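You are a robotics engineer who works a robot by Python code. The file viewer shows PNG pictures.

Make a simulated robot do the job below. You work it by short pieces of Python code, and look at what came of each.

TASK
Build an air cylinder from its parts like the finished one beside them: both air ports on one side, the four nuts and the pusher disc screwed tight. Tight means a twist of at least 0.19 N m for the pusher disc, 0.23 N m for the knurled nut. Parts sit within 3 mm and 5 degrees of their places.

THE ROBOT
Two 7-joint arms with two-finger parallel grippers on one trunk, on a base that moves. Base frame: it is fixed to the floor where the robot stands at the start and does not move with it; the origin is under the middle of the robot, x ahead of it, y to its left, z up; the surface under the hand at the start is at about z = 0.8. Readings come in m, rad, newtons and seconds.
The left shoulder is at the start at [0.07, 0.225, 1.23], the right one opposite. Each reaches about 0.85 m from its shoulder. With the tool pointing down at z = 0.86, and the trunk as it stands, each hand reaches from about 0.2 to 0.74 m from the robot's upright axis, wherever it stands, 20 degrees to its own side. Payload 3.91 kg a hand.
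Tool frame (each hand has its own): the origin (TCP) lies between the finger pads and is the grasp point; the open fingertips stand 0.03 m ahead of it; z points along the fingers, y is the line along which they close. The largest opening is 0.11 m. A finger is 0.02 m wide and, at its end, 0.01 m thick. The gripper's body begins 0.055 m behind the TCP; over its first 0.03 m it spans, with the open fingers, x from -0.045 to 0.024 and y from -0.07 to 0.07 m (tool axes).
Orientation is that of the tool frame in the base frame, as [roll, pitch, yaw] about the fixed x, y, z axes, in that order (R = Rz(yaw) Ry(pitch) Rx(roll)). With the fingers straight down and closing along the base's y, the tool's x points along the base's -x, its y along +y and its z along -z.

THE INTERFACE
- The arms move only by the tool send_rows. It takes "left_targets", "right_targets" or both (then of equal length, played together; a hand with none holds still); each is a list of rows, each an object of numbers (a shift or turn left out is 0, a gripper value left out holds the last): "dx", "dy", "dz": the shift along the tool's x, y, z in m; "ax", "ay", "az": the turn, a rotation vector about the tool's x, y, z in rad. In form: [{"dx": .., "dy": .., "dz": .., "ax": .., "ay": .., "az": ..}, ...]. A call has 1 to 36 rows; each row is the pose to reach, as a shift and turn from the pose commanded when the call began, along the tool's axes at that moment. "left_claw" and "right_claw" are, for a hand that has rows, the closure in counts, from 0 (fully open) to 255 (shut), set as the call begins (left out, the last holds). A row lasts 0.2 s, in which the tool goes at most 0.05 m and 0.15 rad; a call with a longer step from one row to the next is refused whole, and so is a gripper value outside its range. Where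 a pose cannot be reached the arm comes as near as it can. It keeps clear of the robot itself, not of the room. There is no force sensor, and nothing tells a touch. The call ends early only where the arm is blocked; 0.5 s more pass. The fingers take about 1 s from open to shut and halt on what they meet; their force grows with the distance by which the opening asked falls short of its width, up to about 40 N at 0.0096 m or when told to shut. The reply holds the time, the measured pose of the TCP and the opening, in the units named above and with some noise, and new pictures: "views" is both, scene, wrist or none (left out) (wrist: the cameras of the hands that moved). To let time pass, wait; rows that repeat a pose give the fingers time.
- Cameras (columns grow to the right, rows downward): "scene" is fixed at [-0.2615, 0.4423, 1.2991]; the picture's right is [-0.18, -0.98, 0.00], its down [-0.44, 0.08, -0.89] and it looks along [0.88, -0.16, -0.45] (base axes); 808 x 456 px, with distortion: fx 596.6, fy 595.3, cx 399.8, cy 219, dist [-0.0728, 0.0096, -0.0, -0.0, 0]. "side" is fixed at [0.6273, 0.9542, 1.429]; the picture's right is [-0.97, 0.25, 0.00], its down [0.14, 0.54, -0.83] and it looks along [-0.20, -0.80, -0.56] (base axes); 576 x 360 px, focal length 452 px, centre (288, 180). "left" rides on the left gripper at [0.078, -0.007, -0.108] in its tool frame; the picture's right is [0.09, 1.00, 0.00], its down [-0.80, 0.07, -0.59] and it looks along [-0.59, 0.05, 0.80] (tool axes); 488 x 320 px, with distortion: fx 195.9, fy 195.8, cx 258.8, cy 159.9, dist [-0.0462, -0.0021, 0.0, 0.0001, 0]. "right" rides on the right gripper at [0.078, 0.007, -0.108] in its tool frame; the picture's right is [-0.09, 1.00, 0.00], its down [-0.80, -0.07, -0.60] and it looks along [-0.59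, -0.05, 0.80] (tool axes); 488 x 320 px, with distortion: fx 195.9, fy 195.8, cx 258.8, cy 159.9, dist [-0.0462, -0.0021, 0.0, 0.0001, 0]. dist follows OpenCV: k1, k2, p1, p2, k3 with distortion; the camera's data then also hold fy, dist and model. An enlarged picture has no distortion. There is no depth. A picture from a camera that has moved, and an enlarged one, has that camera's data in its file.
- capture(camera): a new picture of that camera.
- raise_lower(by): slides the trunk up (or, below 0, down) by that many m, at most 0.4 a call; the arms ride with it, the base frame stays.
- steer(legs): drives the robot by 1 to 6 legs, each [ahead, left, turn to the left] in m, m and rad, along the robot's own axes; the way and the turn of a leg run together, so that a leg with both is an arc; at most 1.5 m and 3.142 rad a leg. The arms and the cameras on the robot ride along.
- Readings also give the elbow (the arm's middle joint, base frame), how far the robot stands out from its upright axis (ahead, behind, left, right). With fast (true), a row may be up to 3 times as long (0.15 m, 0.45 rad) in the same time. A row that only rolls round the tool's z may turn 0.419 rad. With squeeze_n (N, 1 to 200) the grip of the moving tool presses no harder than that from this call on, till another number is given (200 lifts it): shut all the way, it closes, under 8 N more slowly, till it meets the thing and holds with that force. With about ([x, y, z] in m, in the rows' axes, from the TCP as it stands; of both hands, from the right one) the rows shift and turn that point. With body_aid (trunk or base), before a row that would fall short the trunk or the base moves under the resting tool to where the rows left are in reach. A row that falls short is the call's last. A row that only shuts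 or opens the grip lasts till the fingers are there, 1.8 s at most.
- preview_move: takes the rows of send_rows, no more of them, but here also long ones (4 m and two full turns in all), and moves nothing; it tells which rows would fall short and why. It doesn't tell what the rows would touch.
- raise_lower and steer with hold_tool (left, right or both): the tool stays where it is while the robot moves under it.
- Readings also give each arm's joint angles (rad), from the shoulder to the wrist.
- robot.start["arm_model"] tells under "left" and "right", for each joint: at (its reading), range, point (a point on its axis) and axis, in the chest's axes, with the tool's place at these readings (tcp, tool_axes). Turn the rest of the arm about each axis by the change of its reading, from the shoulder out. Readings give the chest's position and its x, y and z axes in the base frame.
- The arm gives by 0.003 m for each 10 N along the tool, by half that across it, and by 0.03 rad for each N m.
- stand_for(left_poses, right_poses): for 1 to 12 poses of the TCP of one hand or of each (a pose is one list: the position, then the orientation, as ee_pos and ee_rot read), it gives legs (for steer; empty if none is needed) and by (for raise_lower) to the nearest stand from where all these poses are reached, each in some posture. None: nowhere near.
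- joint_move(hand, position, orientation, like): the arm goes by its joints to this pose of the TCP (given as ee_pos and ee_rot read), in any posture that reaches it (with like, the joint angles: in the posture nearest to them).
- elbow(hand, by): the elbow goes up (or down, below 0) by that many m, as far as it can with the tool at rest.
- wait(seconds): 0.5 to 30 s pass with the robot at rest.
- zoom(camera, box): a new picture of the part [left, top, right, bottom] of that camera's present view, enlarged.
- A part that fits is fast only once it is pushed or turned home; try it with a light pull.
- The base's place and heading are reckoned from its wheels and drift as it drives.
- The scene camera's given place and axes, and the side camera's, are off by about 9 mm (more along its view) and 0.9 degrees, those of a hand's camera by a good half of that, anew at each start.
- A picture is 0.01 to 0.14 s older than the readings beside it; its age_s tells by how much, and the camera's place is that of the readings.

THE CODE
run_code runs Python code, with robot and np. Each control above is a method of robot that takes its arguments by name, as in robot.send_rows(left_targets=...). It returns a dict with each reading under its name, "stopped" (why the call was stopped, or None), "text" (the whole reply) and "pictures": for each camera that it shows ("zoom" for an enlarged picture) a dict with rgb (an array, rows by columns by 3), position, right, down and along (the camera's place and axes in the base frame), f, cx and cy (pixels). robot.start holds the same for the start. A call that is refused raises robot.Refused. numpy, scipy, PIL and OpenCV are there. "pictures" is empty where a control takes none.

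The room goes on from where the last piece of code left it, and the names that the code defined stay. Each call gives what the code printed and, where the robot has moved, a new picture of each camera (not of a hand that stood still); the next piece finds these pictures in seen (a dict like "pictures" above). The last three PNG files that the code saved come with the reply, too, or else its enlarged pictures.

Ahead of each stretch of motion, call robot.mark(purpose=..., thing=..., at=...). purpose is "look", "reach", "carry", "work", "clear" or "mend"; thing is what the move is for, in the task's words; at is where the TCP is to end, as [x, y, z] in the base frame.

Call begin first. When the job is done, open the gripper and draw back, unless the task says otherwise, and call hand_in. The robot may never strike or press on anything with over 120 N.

Request:
begin()

```text
The code runs in /workdir/runs/start0.
time_s: 0.0
left_ee_pos: [0.3379, 0.4974, 1.1327]
left_ee_rot: [-3.141, -0.003, -3.141]
left_opening: 0.1102
left_joint angles: [0.243, 2.29, -0.278, 1.902, -1.342, 0.66, 1.789]
left_elbow: [0.0417, 0.4538, 1.4247]
right_ee_pos: [0.4416, 0.0476, 1.1634]
right_ee_rot: [-3.14, -0.001, -3.141]
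right_opening: 0.1099
right_joint angles: [2.606, -0.038, -2.189, 1.613, -0.834, 1.004, -3.004]
right_elbow: [0.2327, -0.1966, 1.4791]
trunk travel left (down, up): [-0.725, 0.215]
robot x, y, heading: [-0.0006, -0.002, -0.001]
stands out: [0.486, 0.265, 0.567, 0.286]
chest position: [0.0039, 0.0033, 1.2305]
chest axes: [[1.0, 0.0, -0.003], [0.0, 1.0, -0.0023], [0.003, 0.0023, 1.0]]
at 0 s; pictures: scene, right, left, side
```

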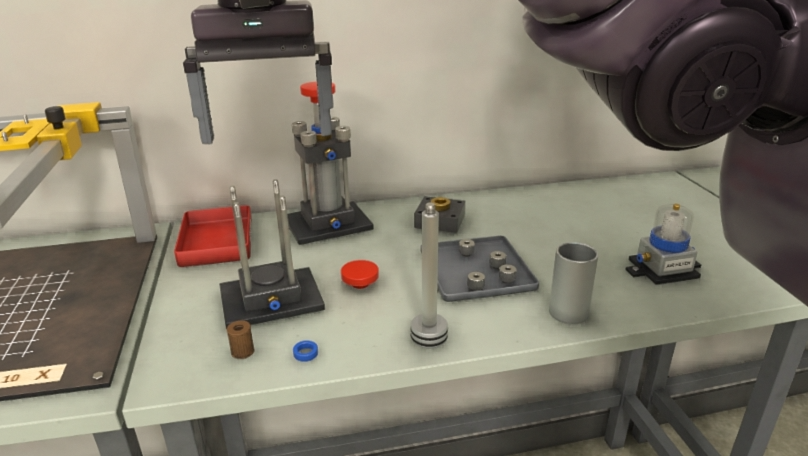

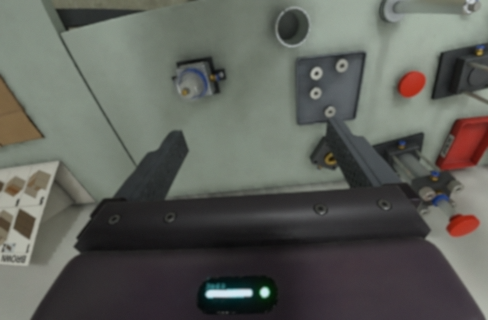

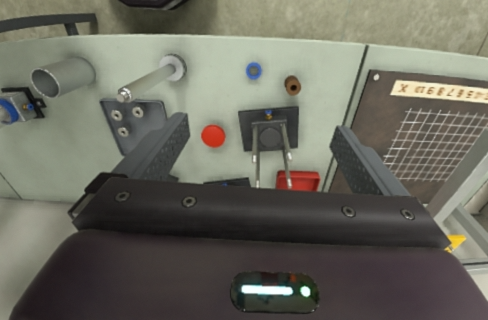

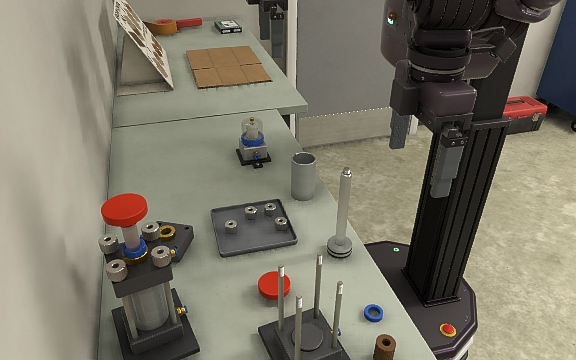

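```python
import pprint
for k,v in robot.start.items():
    if k not in('pictures','text'): print(k, v)
for k,p in robot.start['pictures'].items():
    print(k, {a:b for a,b in p.items() if a!='rgb'})
from PIL import Image
def Z(cam,box,name):
    r=robot.zoom(camera=cam,box=box)
    p=r['pictures']['zoom']
    Image.fromarray(p['rgb']).save(name+'.png')
    print(name,p['rgb'].shape,{a:b for a,b in p.items() if a!='rgb'})
    return p
z1=Z('scene',[250,70,410,250],'z1')
z2=Z('scene',[200,170,390,370],'z2')
z3=Z('scene',[400,180,620,350],'z3')
```

```text
stopped None
time_s 0.0
left_ee_pos [0.3379, 0.4974, 1.1327]
left_ee_rot [-3.141, -0.003, -3.141]
left_opening 0.1102
left_joint angles [0.243, 2.29, -0.278, 1.902, -1.342, 0.66, 1.789]
left_elbow [0.0417, 0.4538, 1.4247]
right_ee_pos [0.4416, 0.0476, 1.1634]
right_ee_rot [-3.14, -0.001, -3.141]
right_opening 0.1099
right_joint angles [2.606, -0.038, -2.189, 1.613, -0.834, 1.004, -3.004]
right_elbow [0.2327, -0.1966, 1.4791]
trunk travel left (down, up) [-0.725, 0.215]
robot x, y, heading [-0.0006, -0.002, -0.001]
stands out [0.486, 0.265, 0.567, 0.286]
chest position [0.0039, 0.0033, 1.2305]
chest axes [[1.0, 0.0, -0.003], [0.0, 1.0, -0.0023], [0.003, 0.0023, 1.0]]
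arm_model {'left': {'at': [0.24225, 2.28935, -0.27716, 1.90171, -1.34146, 0.66043, 1.78826], 'range': [[-1.15192, 2.96706], [-0.40143, 2.56563], [-2.56563, 2.56563], [0.03491, 2.51327], [-1.46608, 1.46608], [-2.00713, 2.00713], [-3.00197, 3.00197]], 'point': [[0.0664, 0.1522, 0.0007], [0.0664, 0.2222, 0.0009], [0.052, 0.2898, 0.0585], [0.0381, 0.4512, 0.1937], [0.3212, 0.4456, 0.1559], [0.3314, 0.4907, 0.0968], [0.3316, 0.4909, 0.0418]], 'axis': [[0.0, -1.0, -0.0023], [0.9701, -0.0005, 0.2428], [0.1598, -0.7514, -0.6403], [-0.0897, 0.6349, -0.7674], [-0.1682, -0.7691, -0.6166], [-0.9763, 0.2162, -0.0032], [-0.004, -0.0033, 1.0]], 'slides': [False, False, False, False, False, False, False], 'tcp': [0.3322, 0.4913, -0.0932], 'tool_axes': [[-1.0, 0.0004, -0.004], [0.0004, 1.0, 0.0033], [0.004, 0.0033, -1.0]]}, 'right': {'at': [2.6049, -0.03892, -2.18882, 1.61338, -0.83409, 1.00287, -3.00336], 'range': [[-1.15192, 2.96706], [-0.40143, 2.56563], [-2.56563, 2.56563], [0.03491, 2.51327], [-1.46608, 1.46608], [-2.00713, 2.00713], [-3.00197, 3.00197]], 'point': [[0.0664, -0.1578, 0.0], [0.0664, -0.2278, -0.0001], [0.1121, -0.2245, 0.0773], [0.2285, -0.2004, 0.2516], [0.3704, 0.0327, 0.1668], [0.4332, 0.0416, 0.1268], [0.4335, 0.0417, 0.0718]], 'axis': [[0.0, -1.0, -0.0023], [0.8609, 0.0012, -0.5087], [0.5083, 0.037, 0.8604], [-0.7132, 0.5781, 0.3965], [0.5285, 0.0718, 0.8459], [-0.138, 0.9904, 0.0022], [0.005, 0.0029, -1.0]], 'slides': [False, False, False, False, False, False, False], 'tcp': [0.4341, 0.0421, -0.0632], 'tool_axes': [[-1.0, -0.0002, -0.005], [-0.0003, 1.0, 0.0029], [0.005, 0.0029, -1.0]]}}
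scene {'position': array([-0.2615,  0.4423,  1.2991]), 'right': array([-0.1757, -0.9844,  0.    ]), 'down': array([-0.4445,  0.0793, -0.8923]), 'along': array([ 0.8784, -0.1568, -0.4515]), 'f': 596.6, 'cx': 399.8, 'cy': 219.0, 'fy': 595.3, 'dist': array([-0.0728,  0.0096, -0.    , -0.    ,  0.    ]), 'model': 'radial', 'age_s': 0.083}
right {'position': array([0.3631, 0.0556, 1.2718]), 'right': array([ 0.0873,  0.9961, -0.001 ]), 'down': array([ 0.8016, -0.0697,  0.5937]), 'along': array([ 0.5914, -0.0526, -0.8046]), 'f': 195.9, 'cx': 258.8, 'cy': 159.9, 'fy': 195.8, 'dist': array([-0.0462, -0.0021,  0.    ,  0.0001,  0.    ]), 'model': 'radial', 'age_s': 0.02}
left {'position': array([0.2623, 0.4898, 1.2411]), 'right': array([-0.0872,  0.9962, -0.0018]), 'down': array([0.8017, 0.0712, 0.5934]), 'along': array([ 0.5912,  0.0503, -0.8049]), 'f': 195.9, 'cx': 258.8, 'cy': 159.9, 'fy': 195.8, 'dist': array([-0.0462, -0.0021,  0.    ,  0.0001,  0.    ]), 'model': 'radial', 'age_s': 0.036}
side {'position': array([0.6273, 0.9542, 1.429 ]), 'right': array([-0.9694,  0.2453,  0.    ]), 'down': array([ 0.1368,  0.5407, -0.83  ]), 'along': array([-0.2036, -0.8047, -0.5577]), 'f': 452.4, 'cx': 288.0, 'cy': 180.0, 'age_s': 0.059}
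z1 (455, 808, 3) {'position': array([-0.2615,  0.4423,  1.2991]), 'right': array([-0.1757, -0.9844,  0.    ]), 'down': array([-0.4445,  0.0793, -0.8923]), 'along': array([ 0.8784, -0.1568, -0.4515]), 'f': 1493.2, 'cx': 580.2, 'cy': 377.0, 'age_s': 0.083}
z2 (455, 808, 3) {'position': array([-0.2615,  0.4423,  1.2991]), 'right': array([-0.1757, -0.9844,  0.    ]), 'down': array([-0.4445,  0.0793, -0.8923]), 'along': array([ 0.8784, -0.1568, -0.4515]), 'f': 1338.6, 'cx': 642.0, 'cy': 111.2, 'age_s': 0.083}
z3 (455, 808, 3) {'position': array([-0.2615,  0.4423,  1.2991]), 'right': array([-0.1757, -0.9844,  0.    ]), 'down': array([-0.4445,  0.0793, -0.8923]), 'along': array([ 0.8784, -0.1568, -0.4515]), 'f': 1573.8, 'cx': 109.2, 'cy': 104.0, 'age_s': 0.083}
at 0 s; pictures: z1.png, z2.png, z3.png
```

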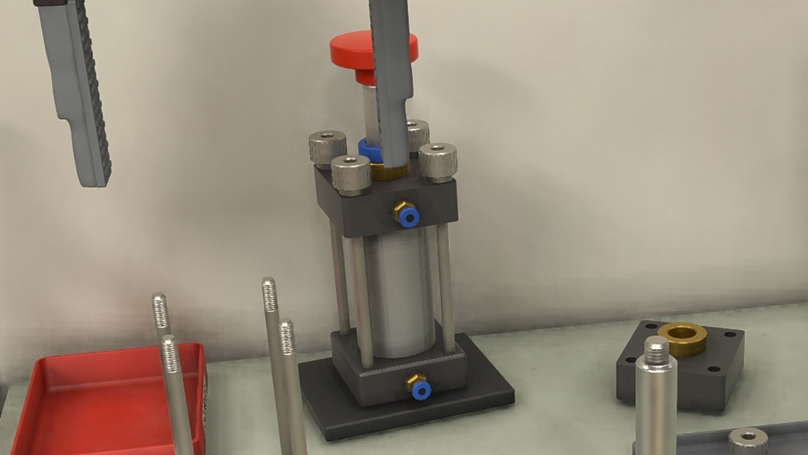

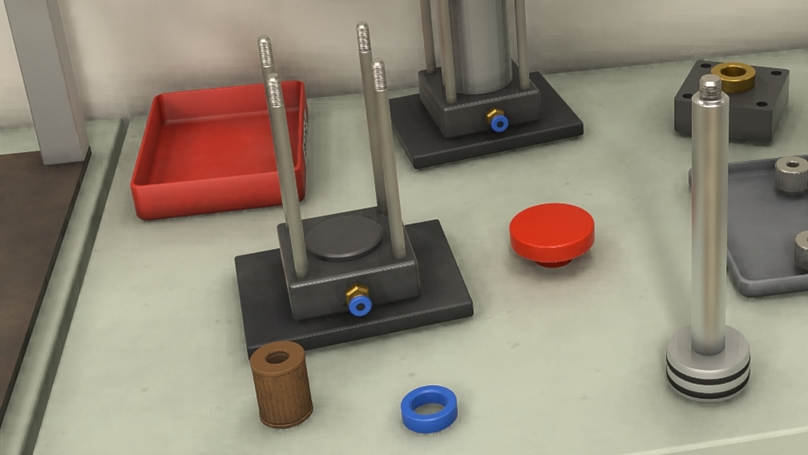

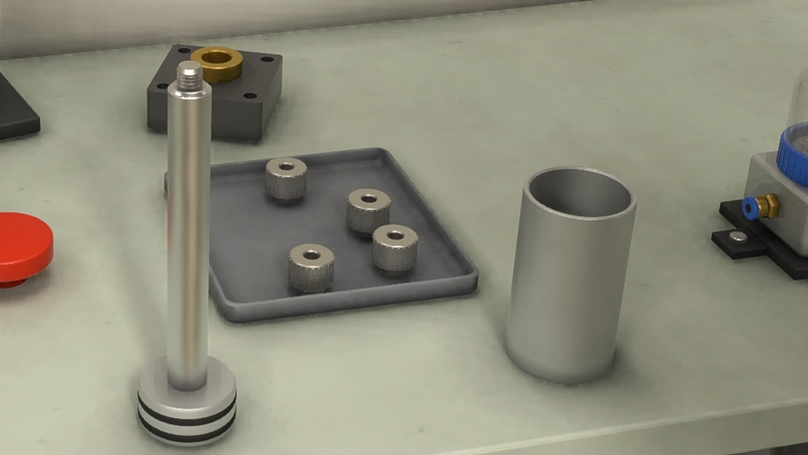

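```python
z4=Z('side',[80,180,230,360],'z4')
z5=Z('side',[230,230,420,360],'z5')
z6=Z('side',[190,130,370,270],'z6')
```

```text
z4 (360, 576, 3) {'position': array([0.6273, 0.9542, 1.429 ]), 'right': array([-0.9694,  0.2453,  0.    ]), 'down': array([ 0.1368,  0.5407, -0.83  ]), 'along': array([-0.2036, -0.8047, -0.5577]), 'f': 904.7, 'cx': 554.0, 'cy': 0.0, 'age_s': 0.059}
z5 (360, 576, 3) {'position': array([0.6273, 0.9542, 1.429 ]), 'right': array([-0.9694,  0.2453,  0.    ]), 'down': array([ 0.1368,  0.5407, -0.83  ]), 'along': array([-0.2036, -0.8047, -0.5577]), 'f': 1252.7, 'cx': 185.5, 'cy': -138.5, 'age_s': 0.059}
z6 (360, 576, 3) {'position': array([0.6273, 0.9542, 1.429 ]), 'right': array([-0.9694,  0.2453,  0.    ]), 'down': array([ 0.1368,  0.5407, -0.83  ]), 'along': array([-0.2036, -0.8047, -0.5577]), 'f': 1163.2, 'cx': 308.6, 'cy': 128.6, 'age_s': 0.059}
at 0 s; pictures: z4.png, z5.png, z6.png
```

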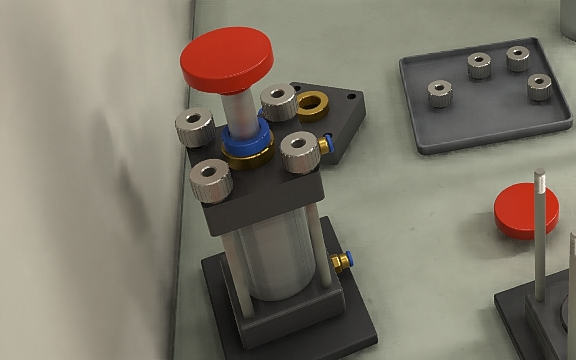

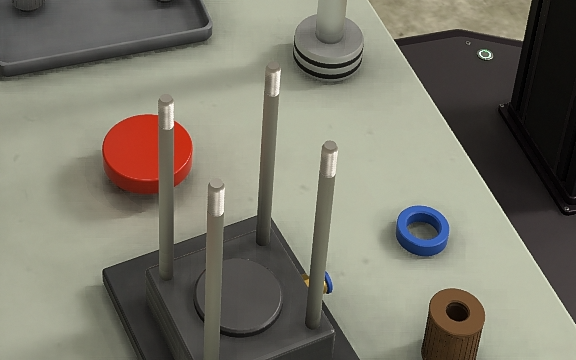

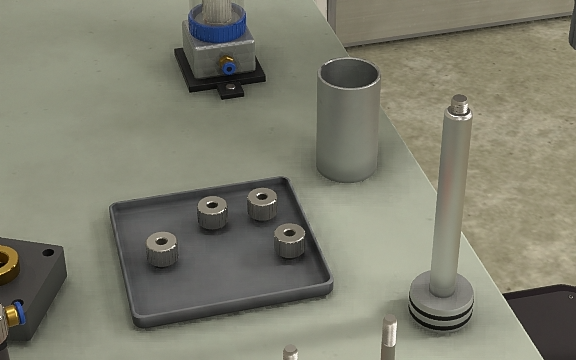

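```python
z7=Z('right',[290,90,488,250],'z7')
z8=Z('left',[190,50,330,200],'z8')
z9=Z('right',[260,0,440,130],'z9')
```

```text
z7 (321, 488, 3) {'position': array([0.3631, 0.0556, 1.2718]), 'right': array([ 0.0873,  0.9961, -0.001 ]), 'down': array([ 0.8016, -0.0697,  0.5937]), 'along': array([ 0.5914, -0.0526, -0.8046]), 'f': 356.0, 'cx': -15.1, 'cy': 139.6, 'age_s': 0.02}
z8 (321, 488, 3) {'position': array([0.2623, 0.4898, 1.2411]), 'right': array([-0.0872,  0.9962, -0.0018]), 'down': array([0.8017, 0.0712, 0.5934]), 'along': array([ 0.5912,  0.0503, -0.8049]), 'f': 411.3, 'cx': 241.4, 'cy': 236.0, 'age_s': 0.036}
z9 (321, 488, 3) {'position': array([0.3631, 0.0556, 1.2718]), 'right': array([ 0.0873,  0.9961, -0.001 ]), 'down': array([ 0.8016, -0.0697,  0.5937]), 'along': array([ 0.5914, -0.0526, -0.8046]), 'f': 430.1, 'cx': 23.4, 'cy': 386.8, 'age_s': 0.02}
at 0 s; pictures: z7.png, z8.png, z9.png
```

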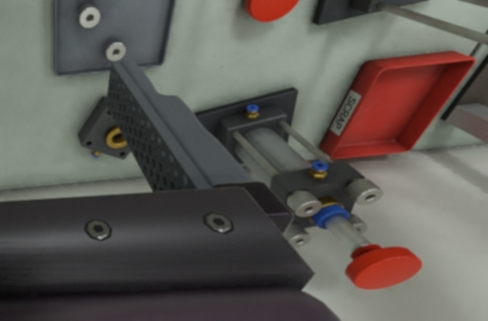

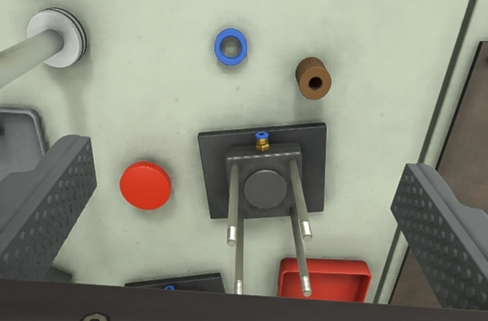

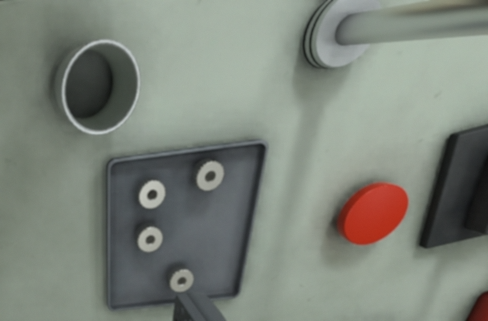

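```python
import cv2, pickle, os
from scipy.spatial.transform import Rotation as Rot
from scipy.optimize import least_squares
np.set_printoptions(precision=4,suppress=True,linewidth=160)
NAT={'scene':(808,456,596.6,595.3,399.8,219.0,[-0.0728,0.0096]),'side':(576,360,452.4,452.4,288,180,[0,0]),
     'left':(488,320,195.9,195.8,258.8,159.9,[-0.0462,-0.0021]),'right':(488,320,195.9,195.8,258.8,159.9,[-0.0462,-0.0021])}
def n2pix(cam,x,y):
    W,H,fx,fy,cx,cy,k=NAT[cam]; r2=x*x+y*y; d=1+k[0]*r2+k[1]*r2*r2
    return cx+fx*x*d, cy+fy*y*d
def pix2n(cam,u,v):
    W,H,fx,fy,cx,cy,k=NAT[cam]; xd=(u-cx)/fx; yd=(v-cy)/fy; x,y=xd,yd
    for i in range(20):
        r2=x*x+y*y; d=1+k[0]*r2+k[1]*r2*r2; x,y=xd/d,yd/d
    return x,y
def rawzoom(cam,box):
    return robot.zoom(camera=cam,box=[float(b) for b in box])['pictures']['zoom']
for cam,box in [('scene',[200,200,335,276]),('scene',[200.5,200.5,300,256]),('side',[200,200,296,260]),('left',[200,100,281,153]),('left',[0,0,81,53]),('left',[0,0,488,320])]:
    p=rawzoom(cam,box); print(cam,box,p['rgb'].shape,p['f'],p['cx'],p['cy'],p['position'],p['along'])
    print('  n range',(0-p['cx'])/p['f'],(0-p['cy'])/p['f'],(p['rgb'].shape[1]-p['cx'])/p['f'],(p['rgb'].shape[0]-p['cy'])/p['f'],pix2n(cam,box[0],box[1]),pix2n(cam,box[2],box[3]))
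print([m for m in dir(robot) if not m.startswith('_')])
```

```text
scene [200, 200, 335, 276] (455, 808, 3) 3524.7 1191.0 113.8 [-0.2615  0.4423  1.2991] [ 0.8784 -0.1568 -0.4515]
  n range -0.3379010979657843 -0.03228643572502624 -0.10866173007631856 0.09680256475728431 (-0.33768353826264813, -0.032182173603322976) (-0.10878156526162472, 0.09589644770350933)
scene [200.5, 200.5, 300, 256] (455, 808, 3) 4776.0 1608.8 152.7 [-0.2615  0.4423  1.2991] [ 0.8784 -0.1568 -0.4515]
  n range -0.3368509212730318 -0.031972361809045224 -0.1676716917922948 0.06329564489112229 (-0.3368232801399462, -0.03133385988565051) (-0.16767014787371107, 0.06229802757192317)
side [200, 200, 296, 260] (360, 576, 3) 2714.2 528.0 -120.0 [0.6273 0.9542 1.429 ] [-0.2036 -0.8047 -0.5577]
  n range -0.19453245891975537 0.04421192248176258 0.017684768992705033 0.17684768992705033 (-0.19451812555260833, 0.04420866489832007) (0.01768346595932803, 0.1768346595932803)
left [200, 100, 281, 153] (321, 488, 3) 1170.8 354.4 361.6 [0.2623 0.4898 1.2411] [ 0.5912  0.0503 -0.8049]
  n range -0.3026990092244619 -0.3088486504953878 0.11411001024940214 -0.034677143833276414 (-0.30279021063459977, -0.3086121889242766) (0.11339705294210241, -0.03526303049452223)
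left [0, 0, 81, 53] (321, 488, 3) 690.4 1156.4 719.1 [0.2623 0.4898 1.2411] [ 0.5912  0.0503 -0.8049]
  n range -1.6749710312862112 -1.0415701042873697 -0.9681344148319816 -0.5766222479721901 (-1.6718982769402397, -1.03351263522318) (-0.9679813951091378, -0.582283799547844)
left [0, 0, 488, 320] (321, 488, 3) 154.9 263.1 160.3 [0.2623 0.4898 1.2411] [ 0.5912  0.0503 -0.8049]
  n range -1.698515171078115 -1.0348612007746933 1.4519044544867654 1.037443511943189 (-1.6718982769402397, -1.03351263522318) (1.3686024355824153, 0.9564797408450116)
['Refused', 'start']
at 0 s; pictures: 014_zoom.png, 015_zoom.png, 016_zoom.png
```

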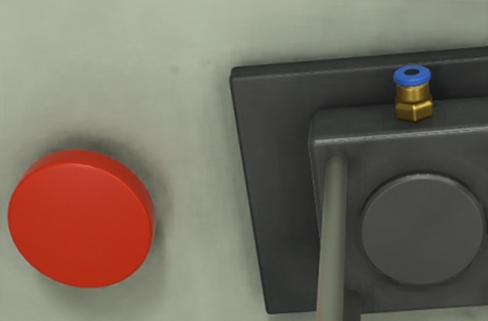

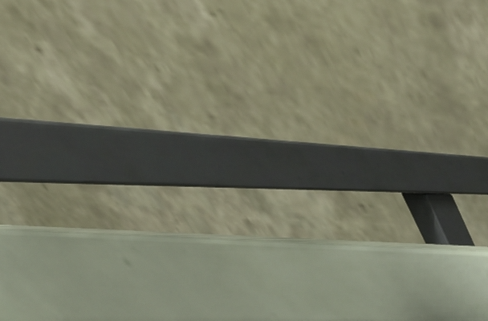

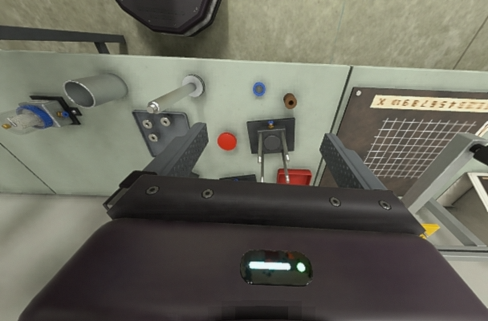

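```python
import time
VIEWS={}
def mosaic(cam,box,scale=6,name=None):
    W,H,fx,fy,cx,cy,k=NAT[cam]
    l,t,r,b=box
    l=max(l,0);t=max(t,0);r=min(r,W);b=min(b,H)
    cs=[pix2n(cam,u,v) for u in (l,(l+r)/2,r) for v in (t,(t+b)/2,b)]
    x0=min(c[0] for c in cs);x1=max(c[0] for c in cs);y0=min(c[1] for c in cs);y1=max(c[1] for c in cs)
    F=fx*scale; w=int((x1-x0)*F);h=int((y1-y0)*F); CX=-x0*F; CY=-y0*F
    acc=np.zeros((h,w,3),np.float32); wt=np.zeros((h,w),np.float32)
    tw=W/scale; th=H/scale
    nx=max(1,int(np.ceil((r-l-tw)/(tw*0.9)))+1); ny=max(1,int(np.ceil((b-t-th)/(th*0.9)))+1)
    us=np.linspace(l,r-tw,nx) if nx>1 else [min(max((l+r-tw)/2,0),W-tw)]
    vs=np.linspace(t,b-th,ny) if ny>1 else [min(max((t+b-th)/2,0),H-th)]
    poses=[]
    for u in us:
        for v in vs:
            p=rawzoom(cam,[u,v,min(u+tw,W),min(v+th,H)])
            s=F/p['f']
            M=np.array([[s,0,(0.5-p['cx'])*s+CX-0.5],[0,s,(0.5-p['cy'])*s+CY-0.5]])
            im=p['rgb'].astype(np.float32); hh,ww=im.shape[:2]
            m=np.minimum.outer(np.minimum(np.arange(hh),np.arange(hh)[::-1]),np.minimum(np.arange(ww),np.arange(ww)[::-1])).astype(np.float32)
            m=np.minimum(m,15)**2
            a=cv2.warpAffine(im,M,(w,h),flags=cv2.INTER_CUBIC,borderMode=cv2.BORDER_REPLICATE); mm=cv2.warpAffine(m,M,(w,h))
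            acc+=a*mm[...,None]; wt+=mm
            poses.append(np.r_[p['position'],p['right'],p['down'],p['along']])
    img=np.clip(acc/np.maximum(wt,1e-6)[...,None],0,255).astype(np.uint8)
    P=np.mean(poses,0)
    V=dict(cam=cam,rgb=img,f=F,cx=CX,cy=CY,pos=P[:3],R=Rot.from_matrix(np.array([P[3:6],P[6:9],P[9:12]]).T).as_matrix(),sd=np.std(poses,0))
    if name: VIEWS[name]=V
    return V
t=time.time()
mosaic('scene',[190,70,620,380],5,'sc0')
mosaic('side',[90,130,420,360],6,'sd0')
mosaic('left',[20,40,330,200],6,'L0')
mosaic('right',[260,0,488,245],6,'R0')
print(time.time()-t)
for k,V in VIEWS.items(): print(k,V['rgb'].shape,V['sd'])
for k in ['sd0','L0','sc0']: Image.fromarray(VIEWS[k]['rgb']).save(k+'.png')
```

```text
64.85220956802368
sc0 (1576, 2182, 3) [0. 0. 0. 0. 0. 0. 0. 0. 0. 0. 0. 0.]
sd0 (1379, 1979, 3) [0. 0. 0. 0. 0. 0. 0. 0. 0. 0. 0. 0.]
L0 (1087, 2074, 3) [0. 0. 0. 0. 0. 0. 0. 0. 0. 0. 0. 0.]
R0 (1687, 1601, 3) [0. 0. 0. 0. 0. 0. 0. 0. 0. 0. 0. 0.]
at 0 s; pictures: sd0.png
```

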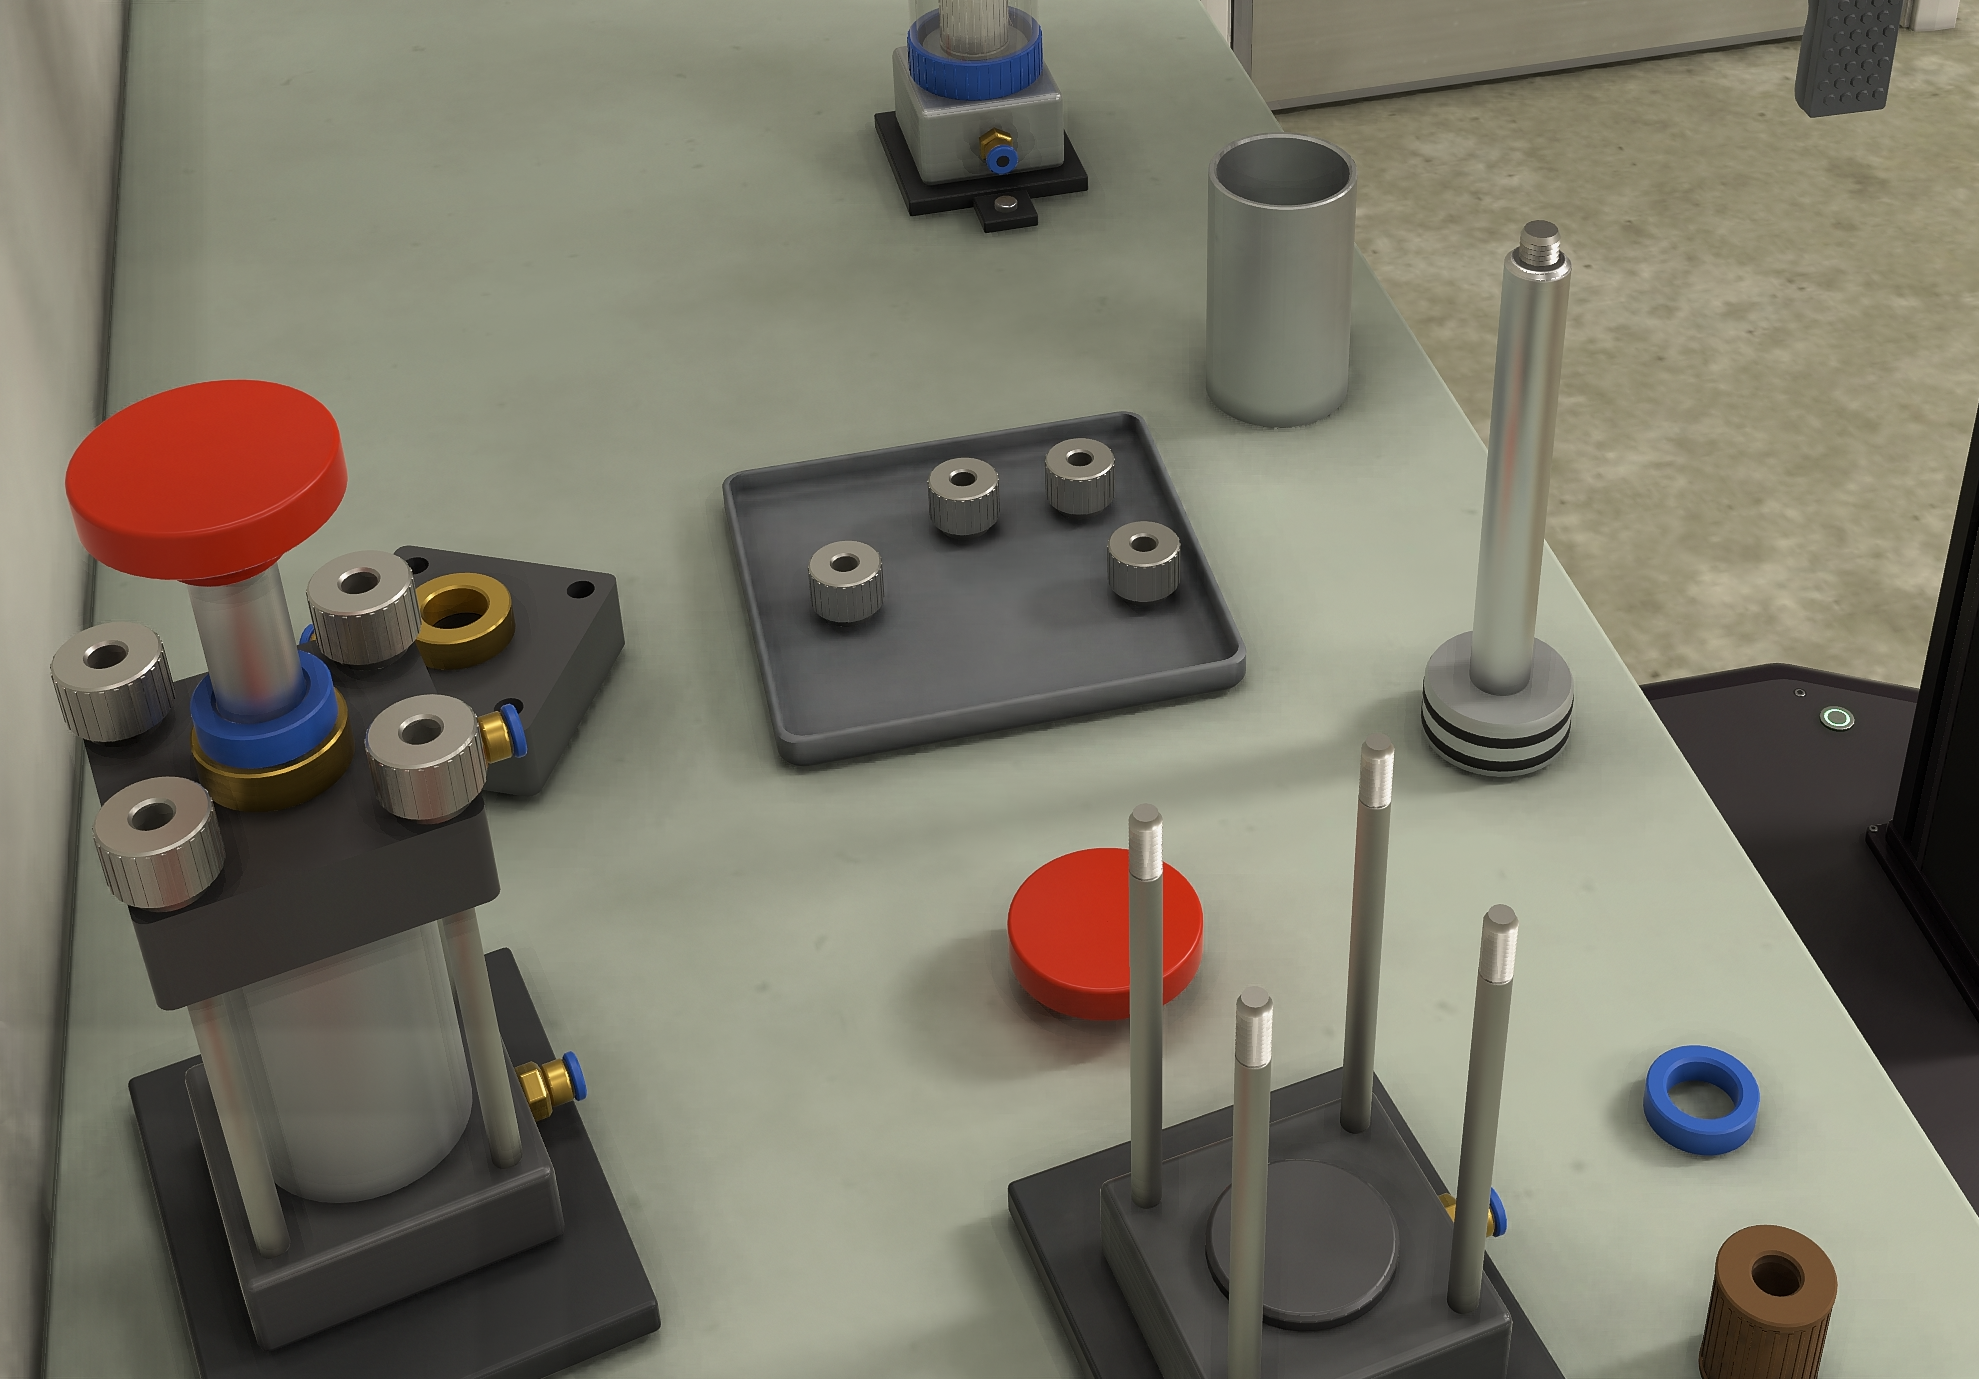

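View /workdir/runs/start0/sc0.png

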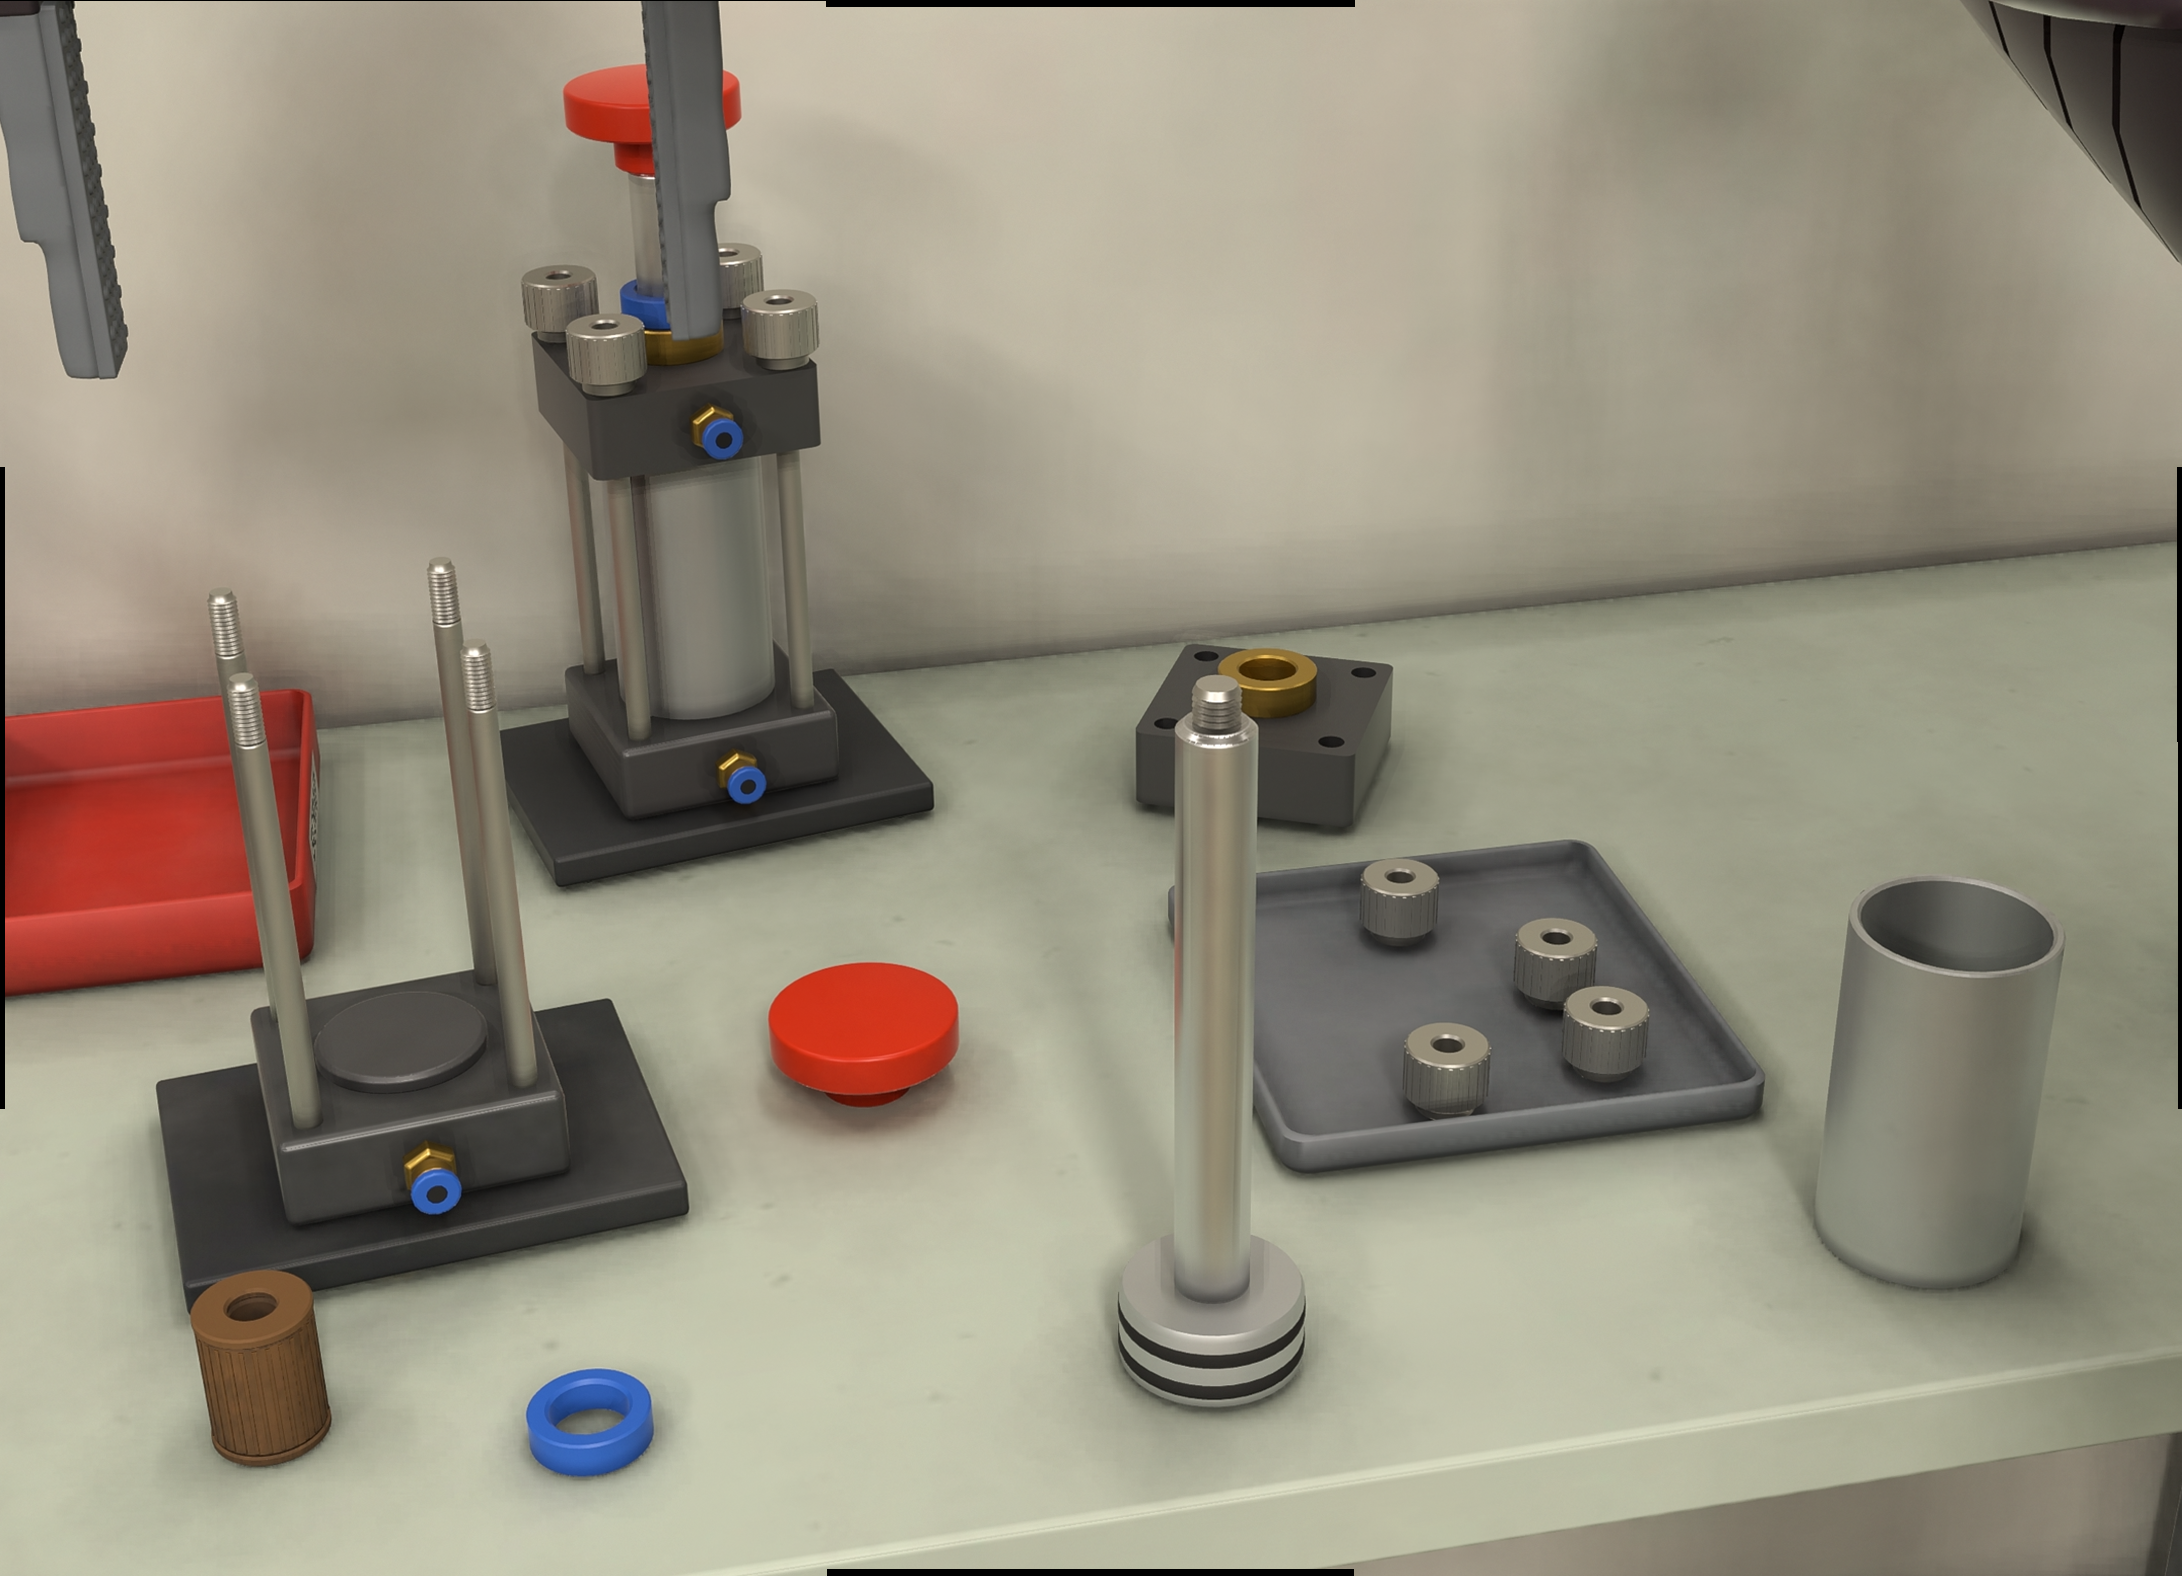

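View /workdir/runs/start0/L0.png

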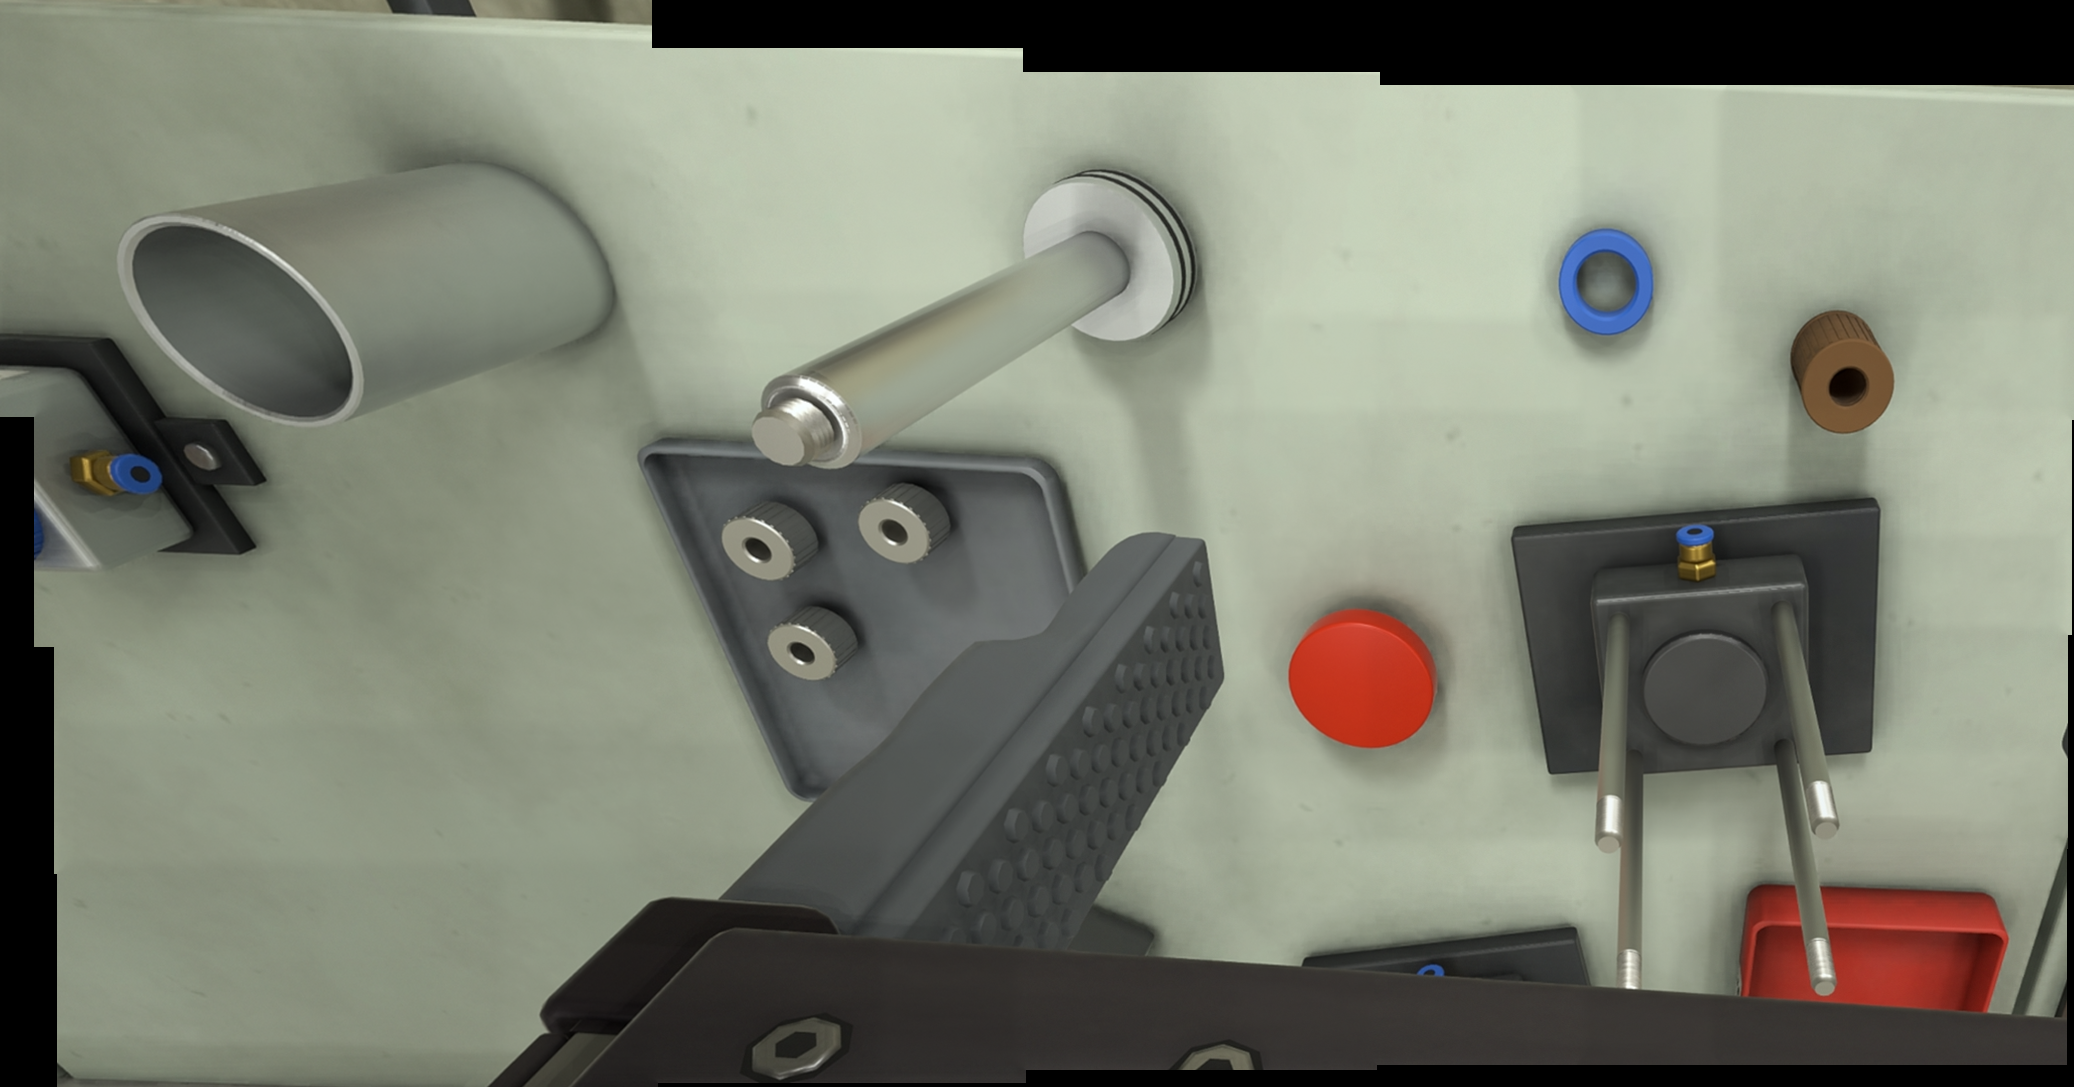

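```python
Image.fromarray(VIEWS['R0']['rgb']).save('R0.png')
```

```text
at 0 s; pictures: R0.png
```

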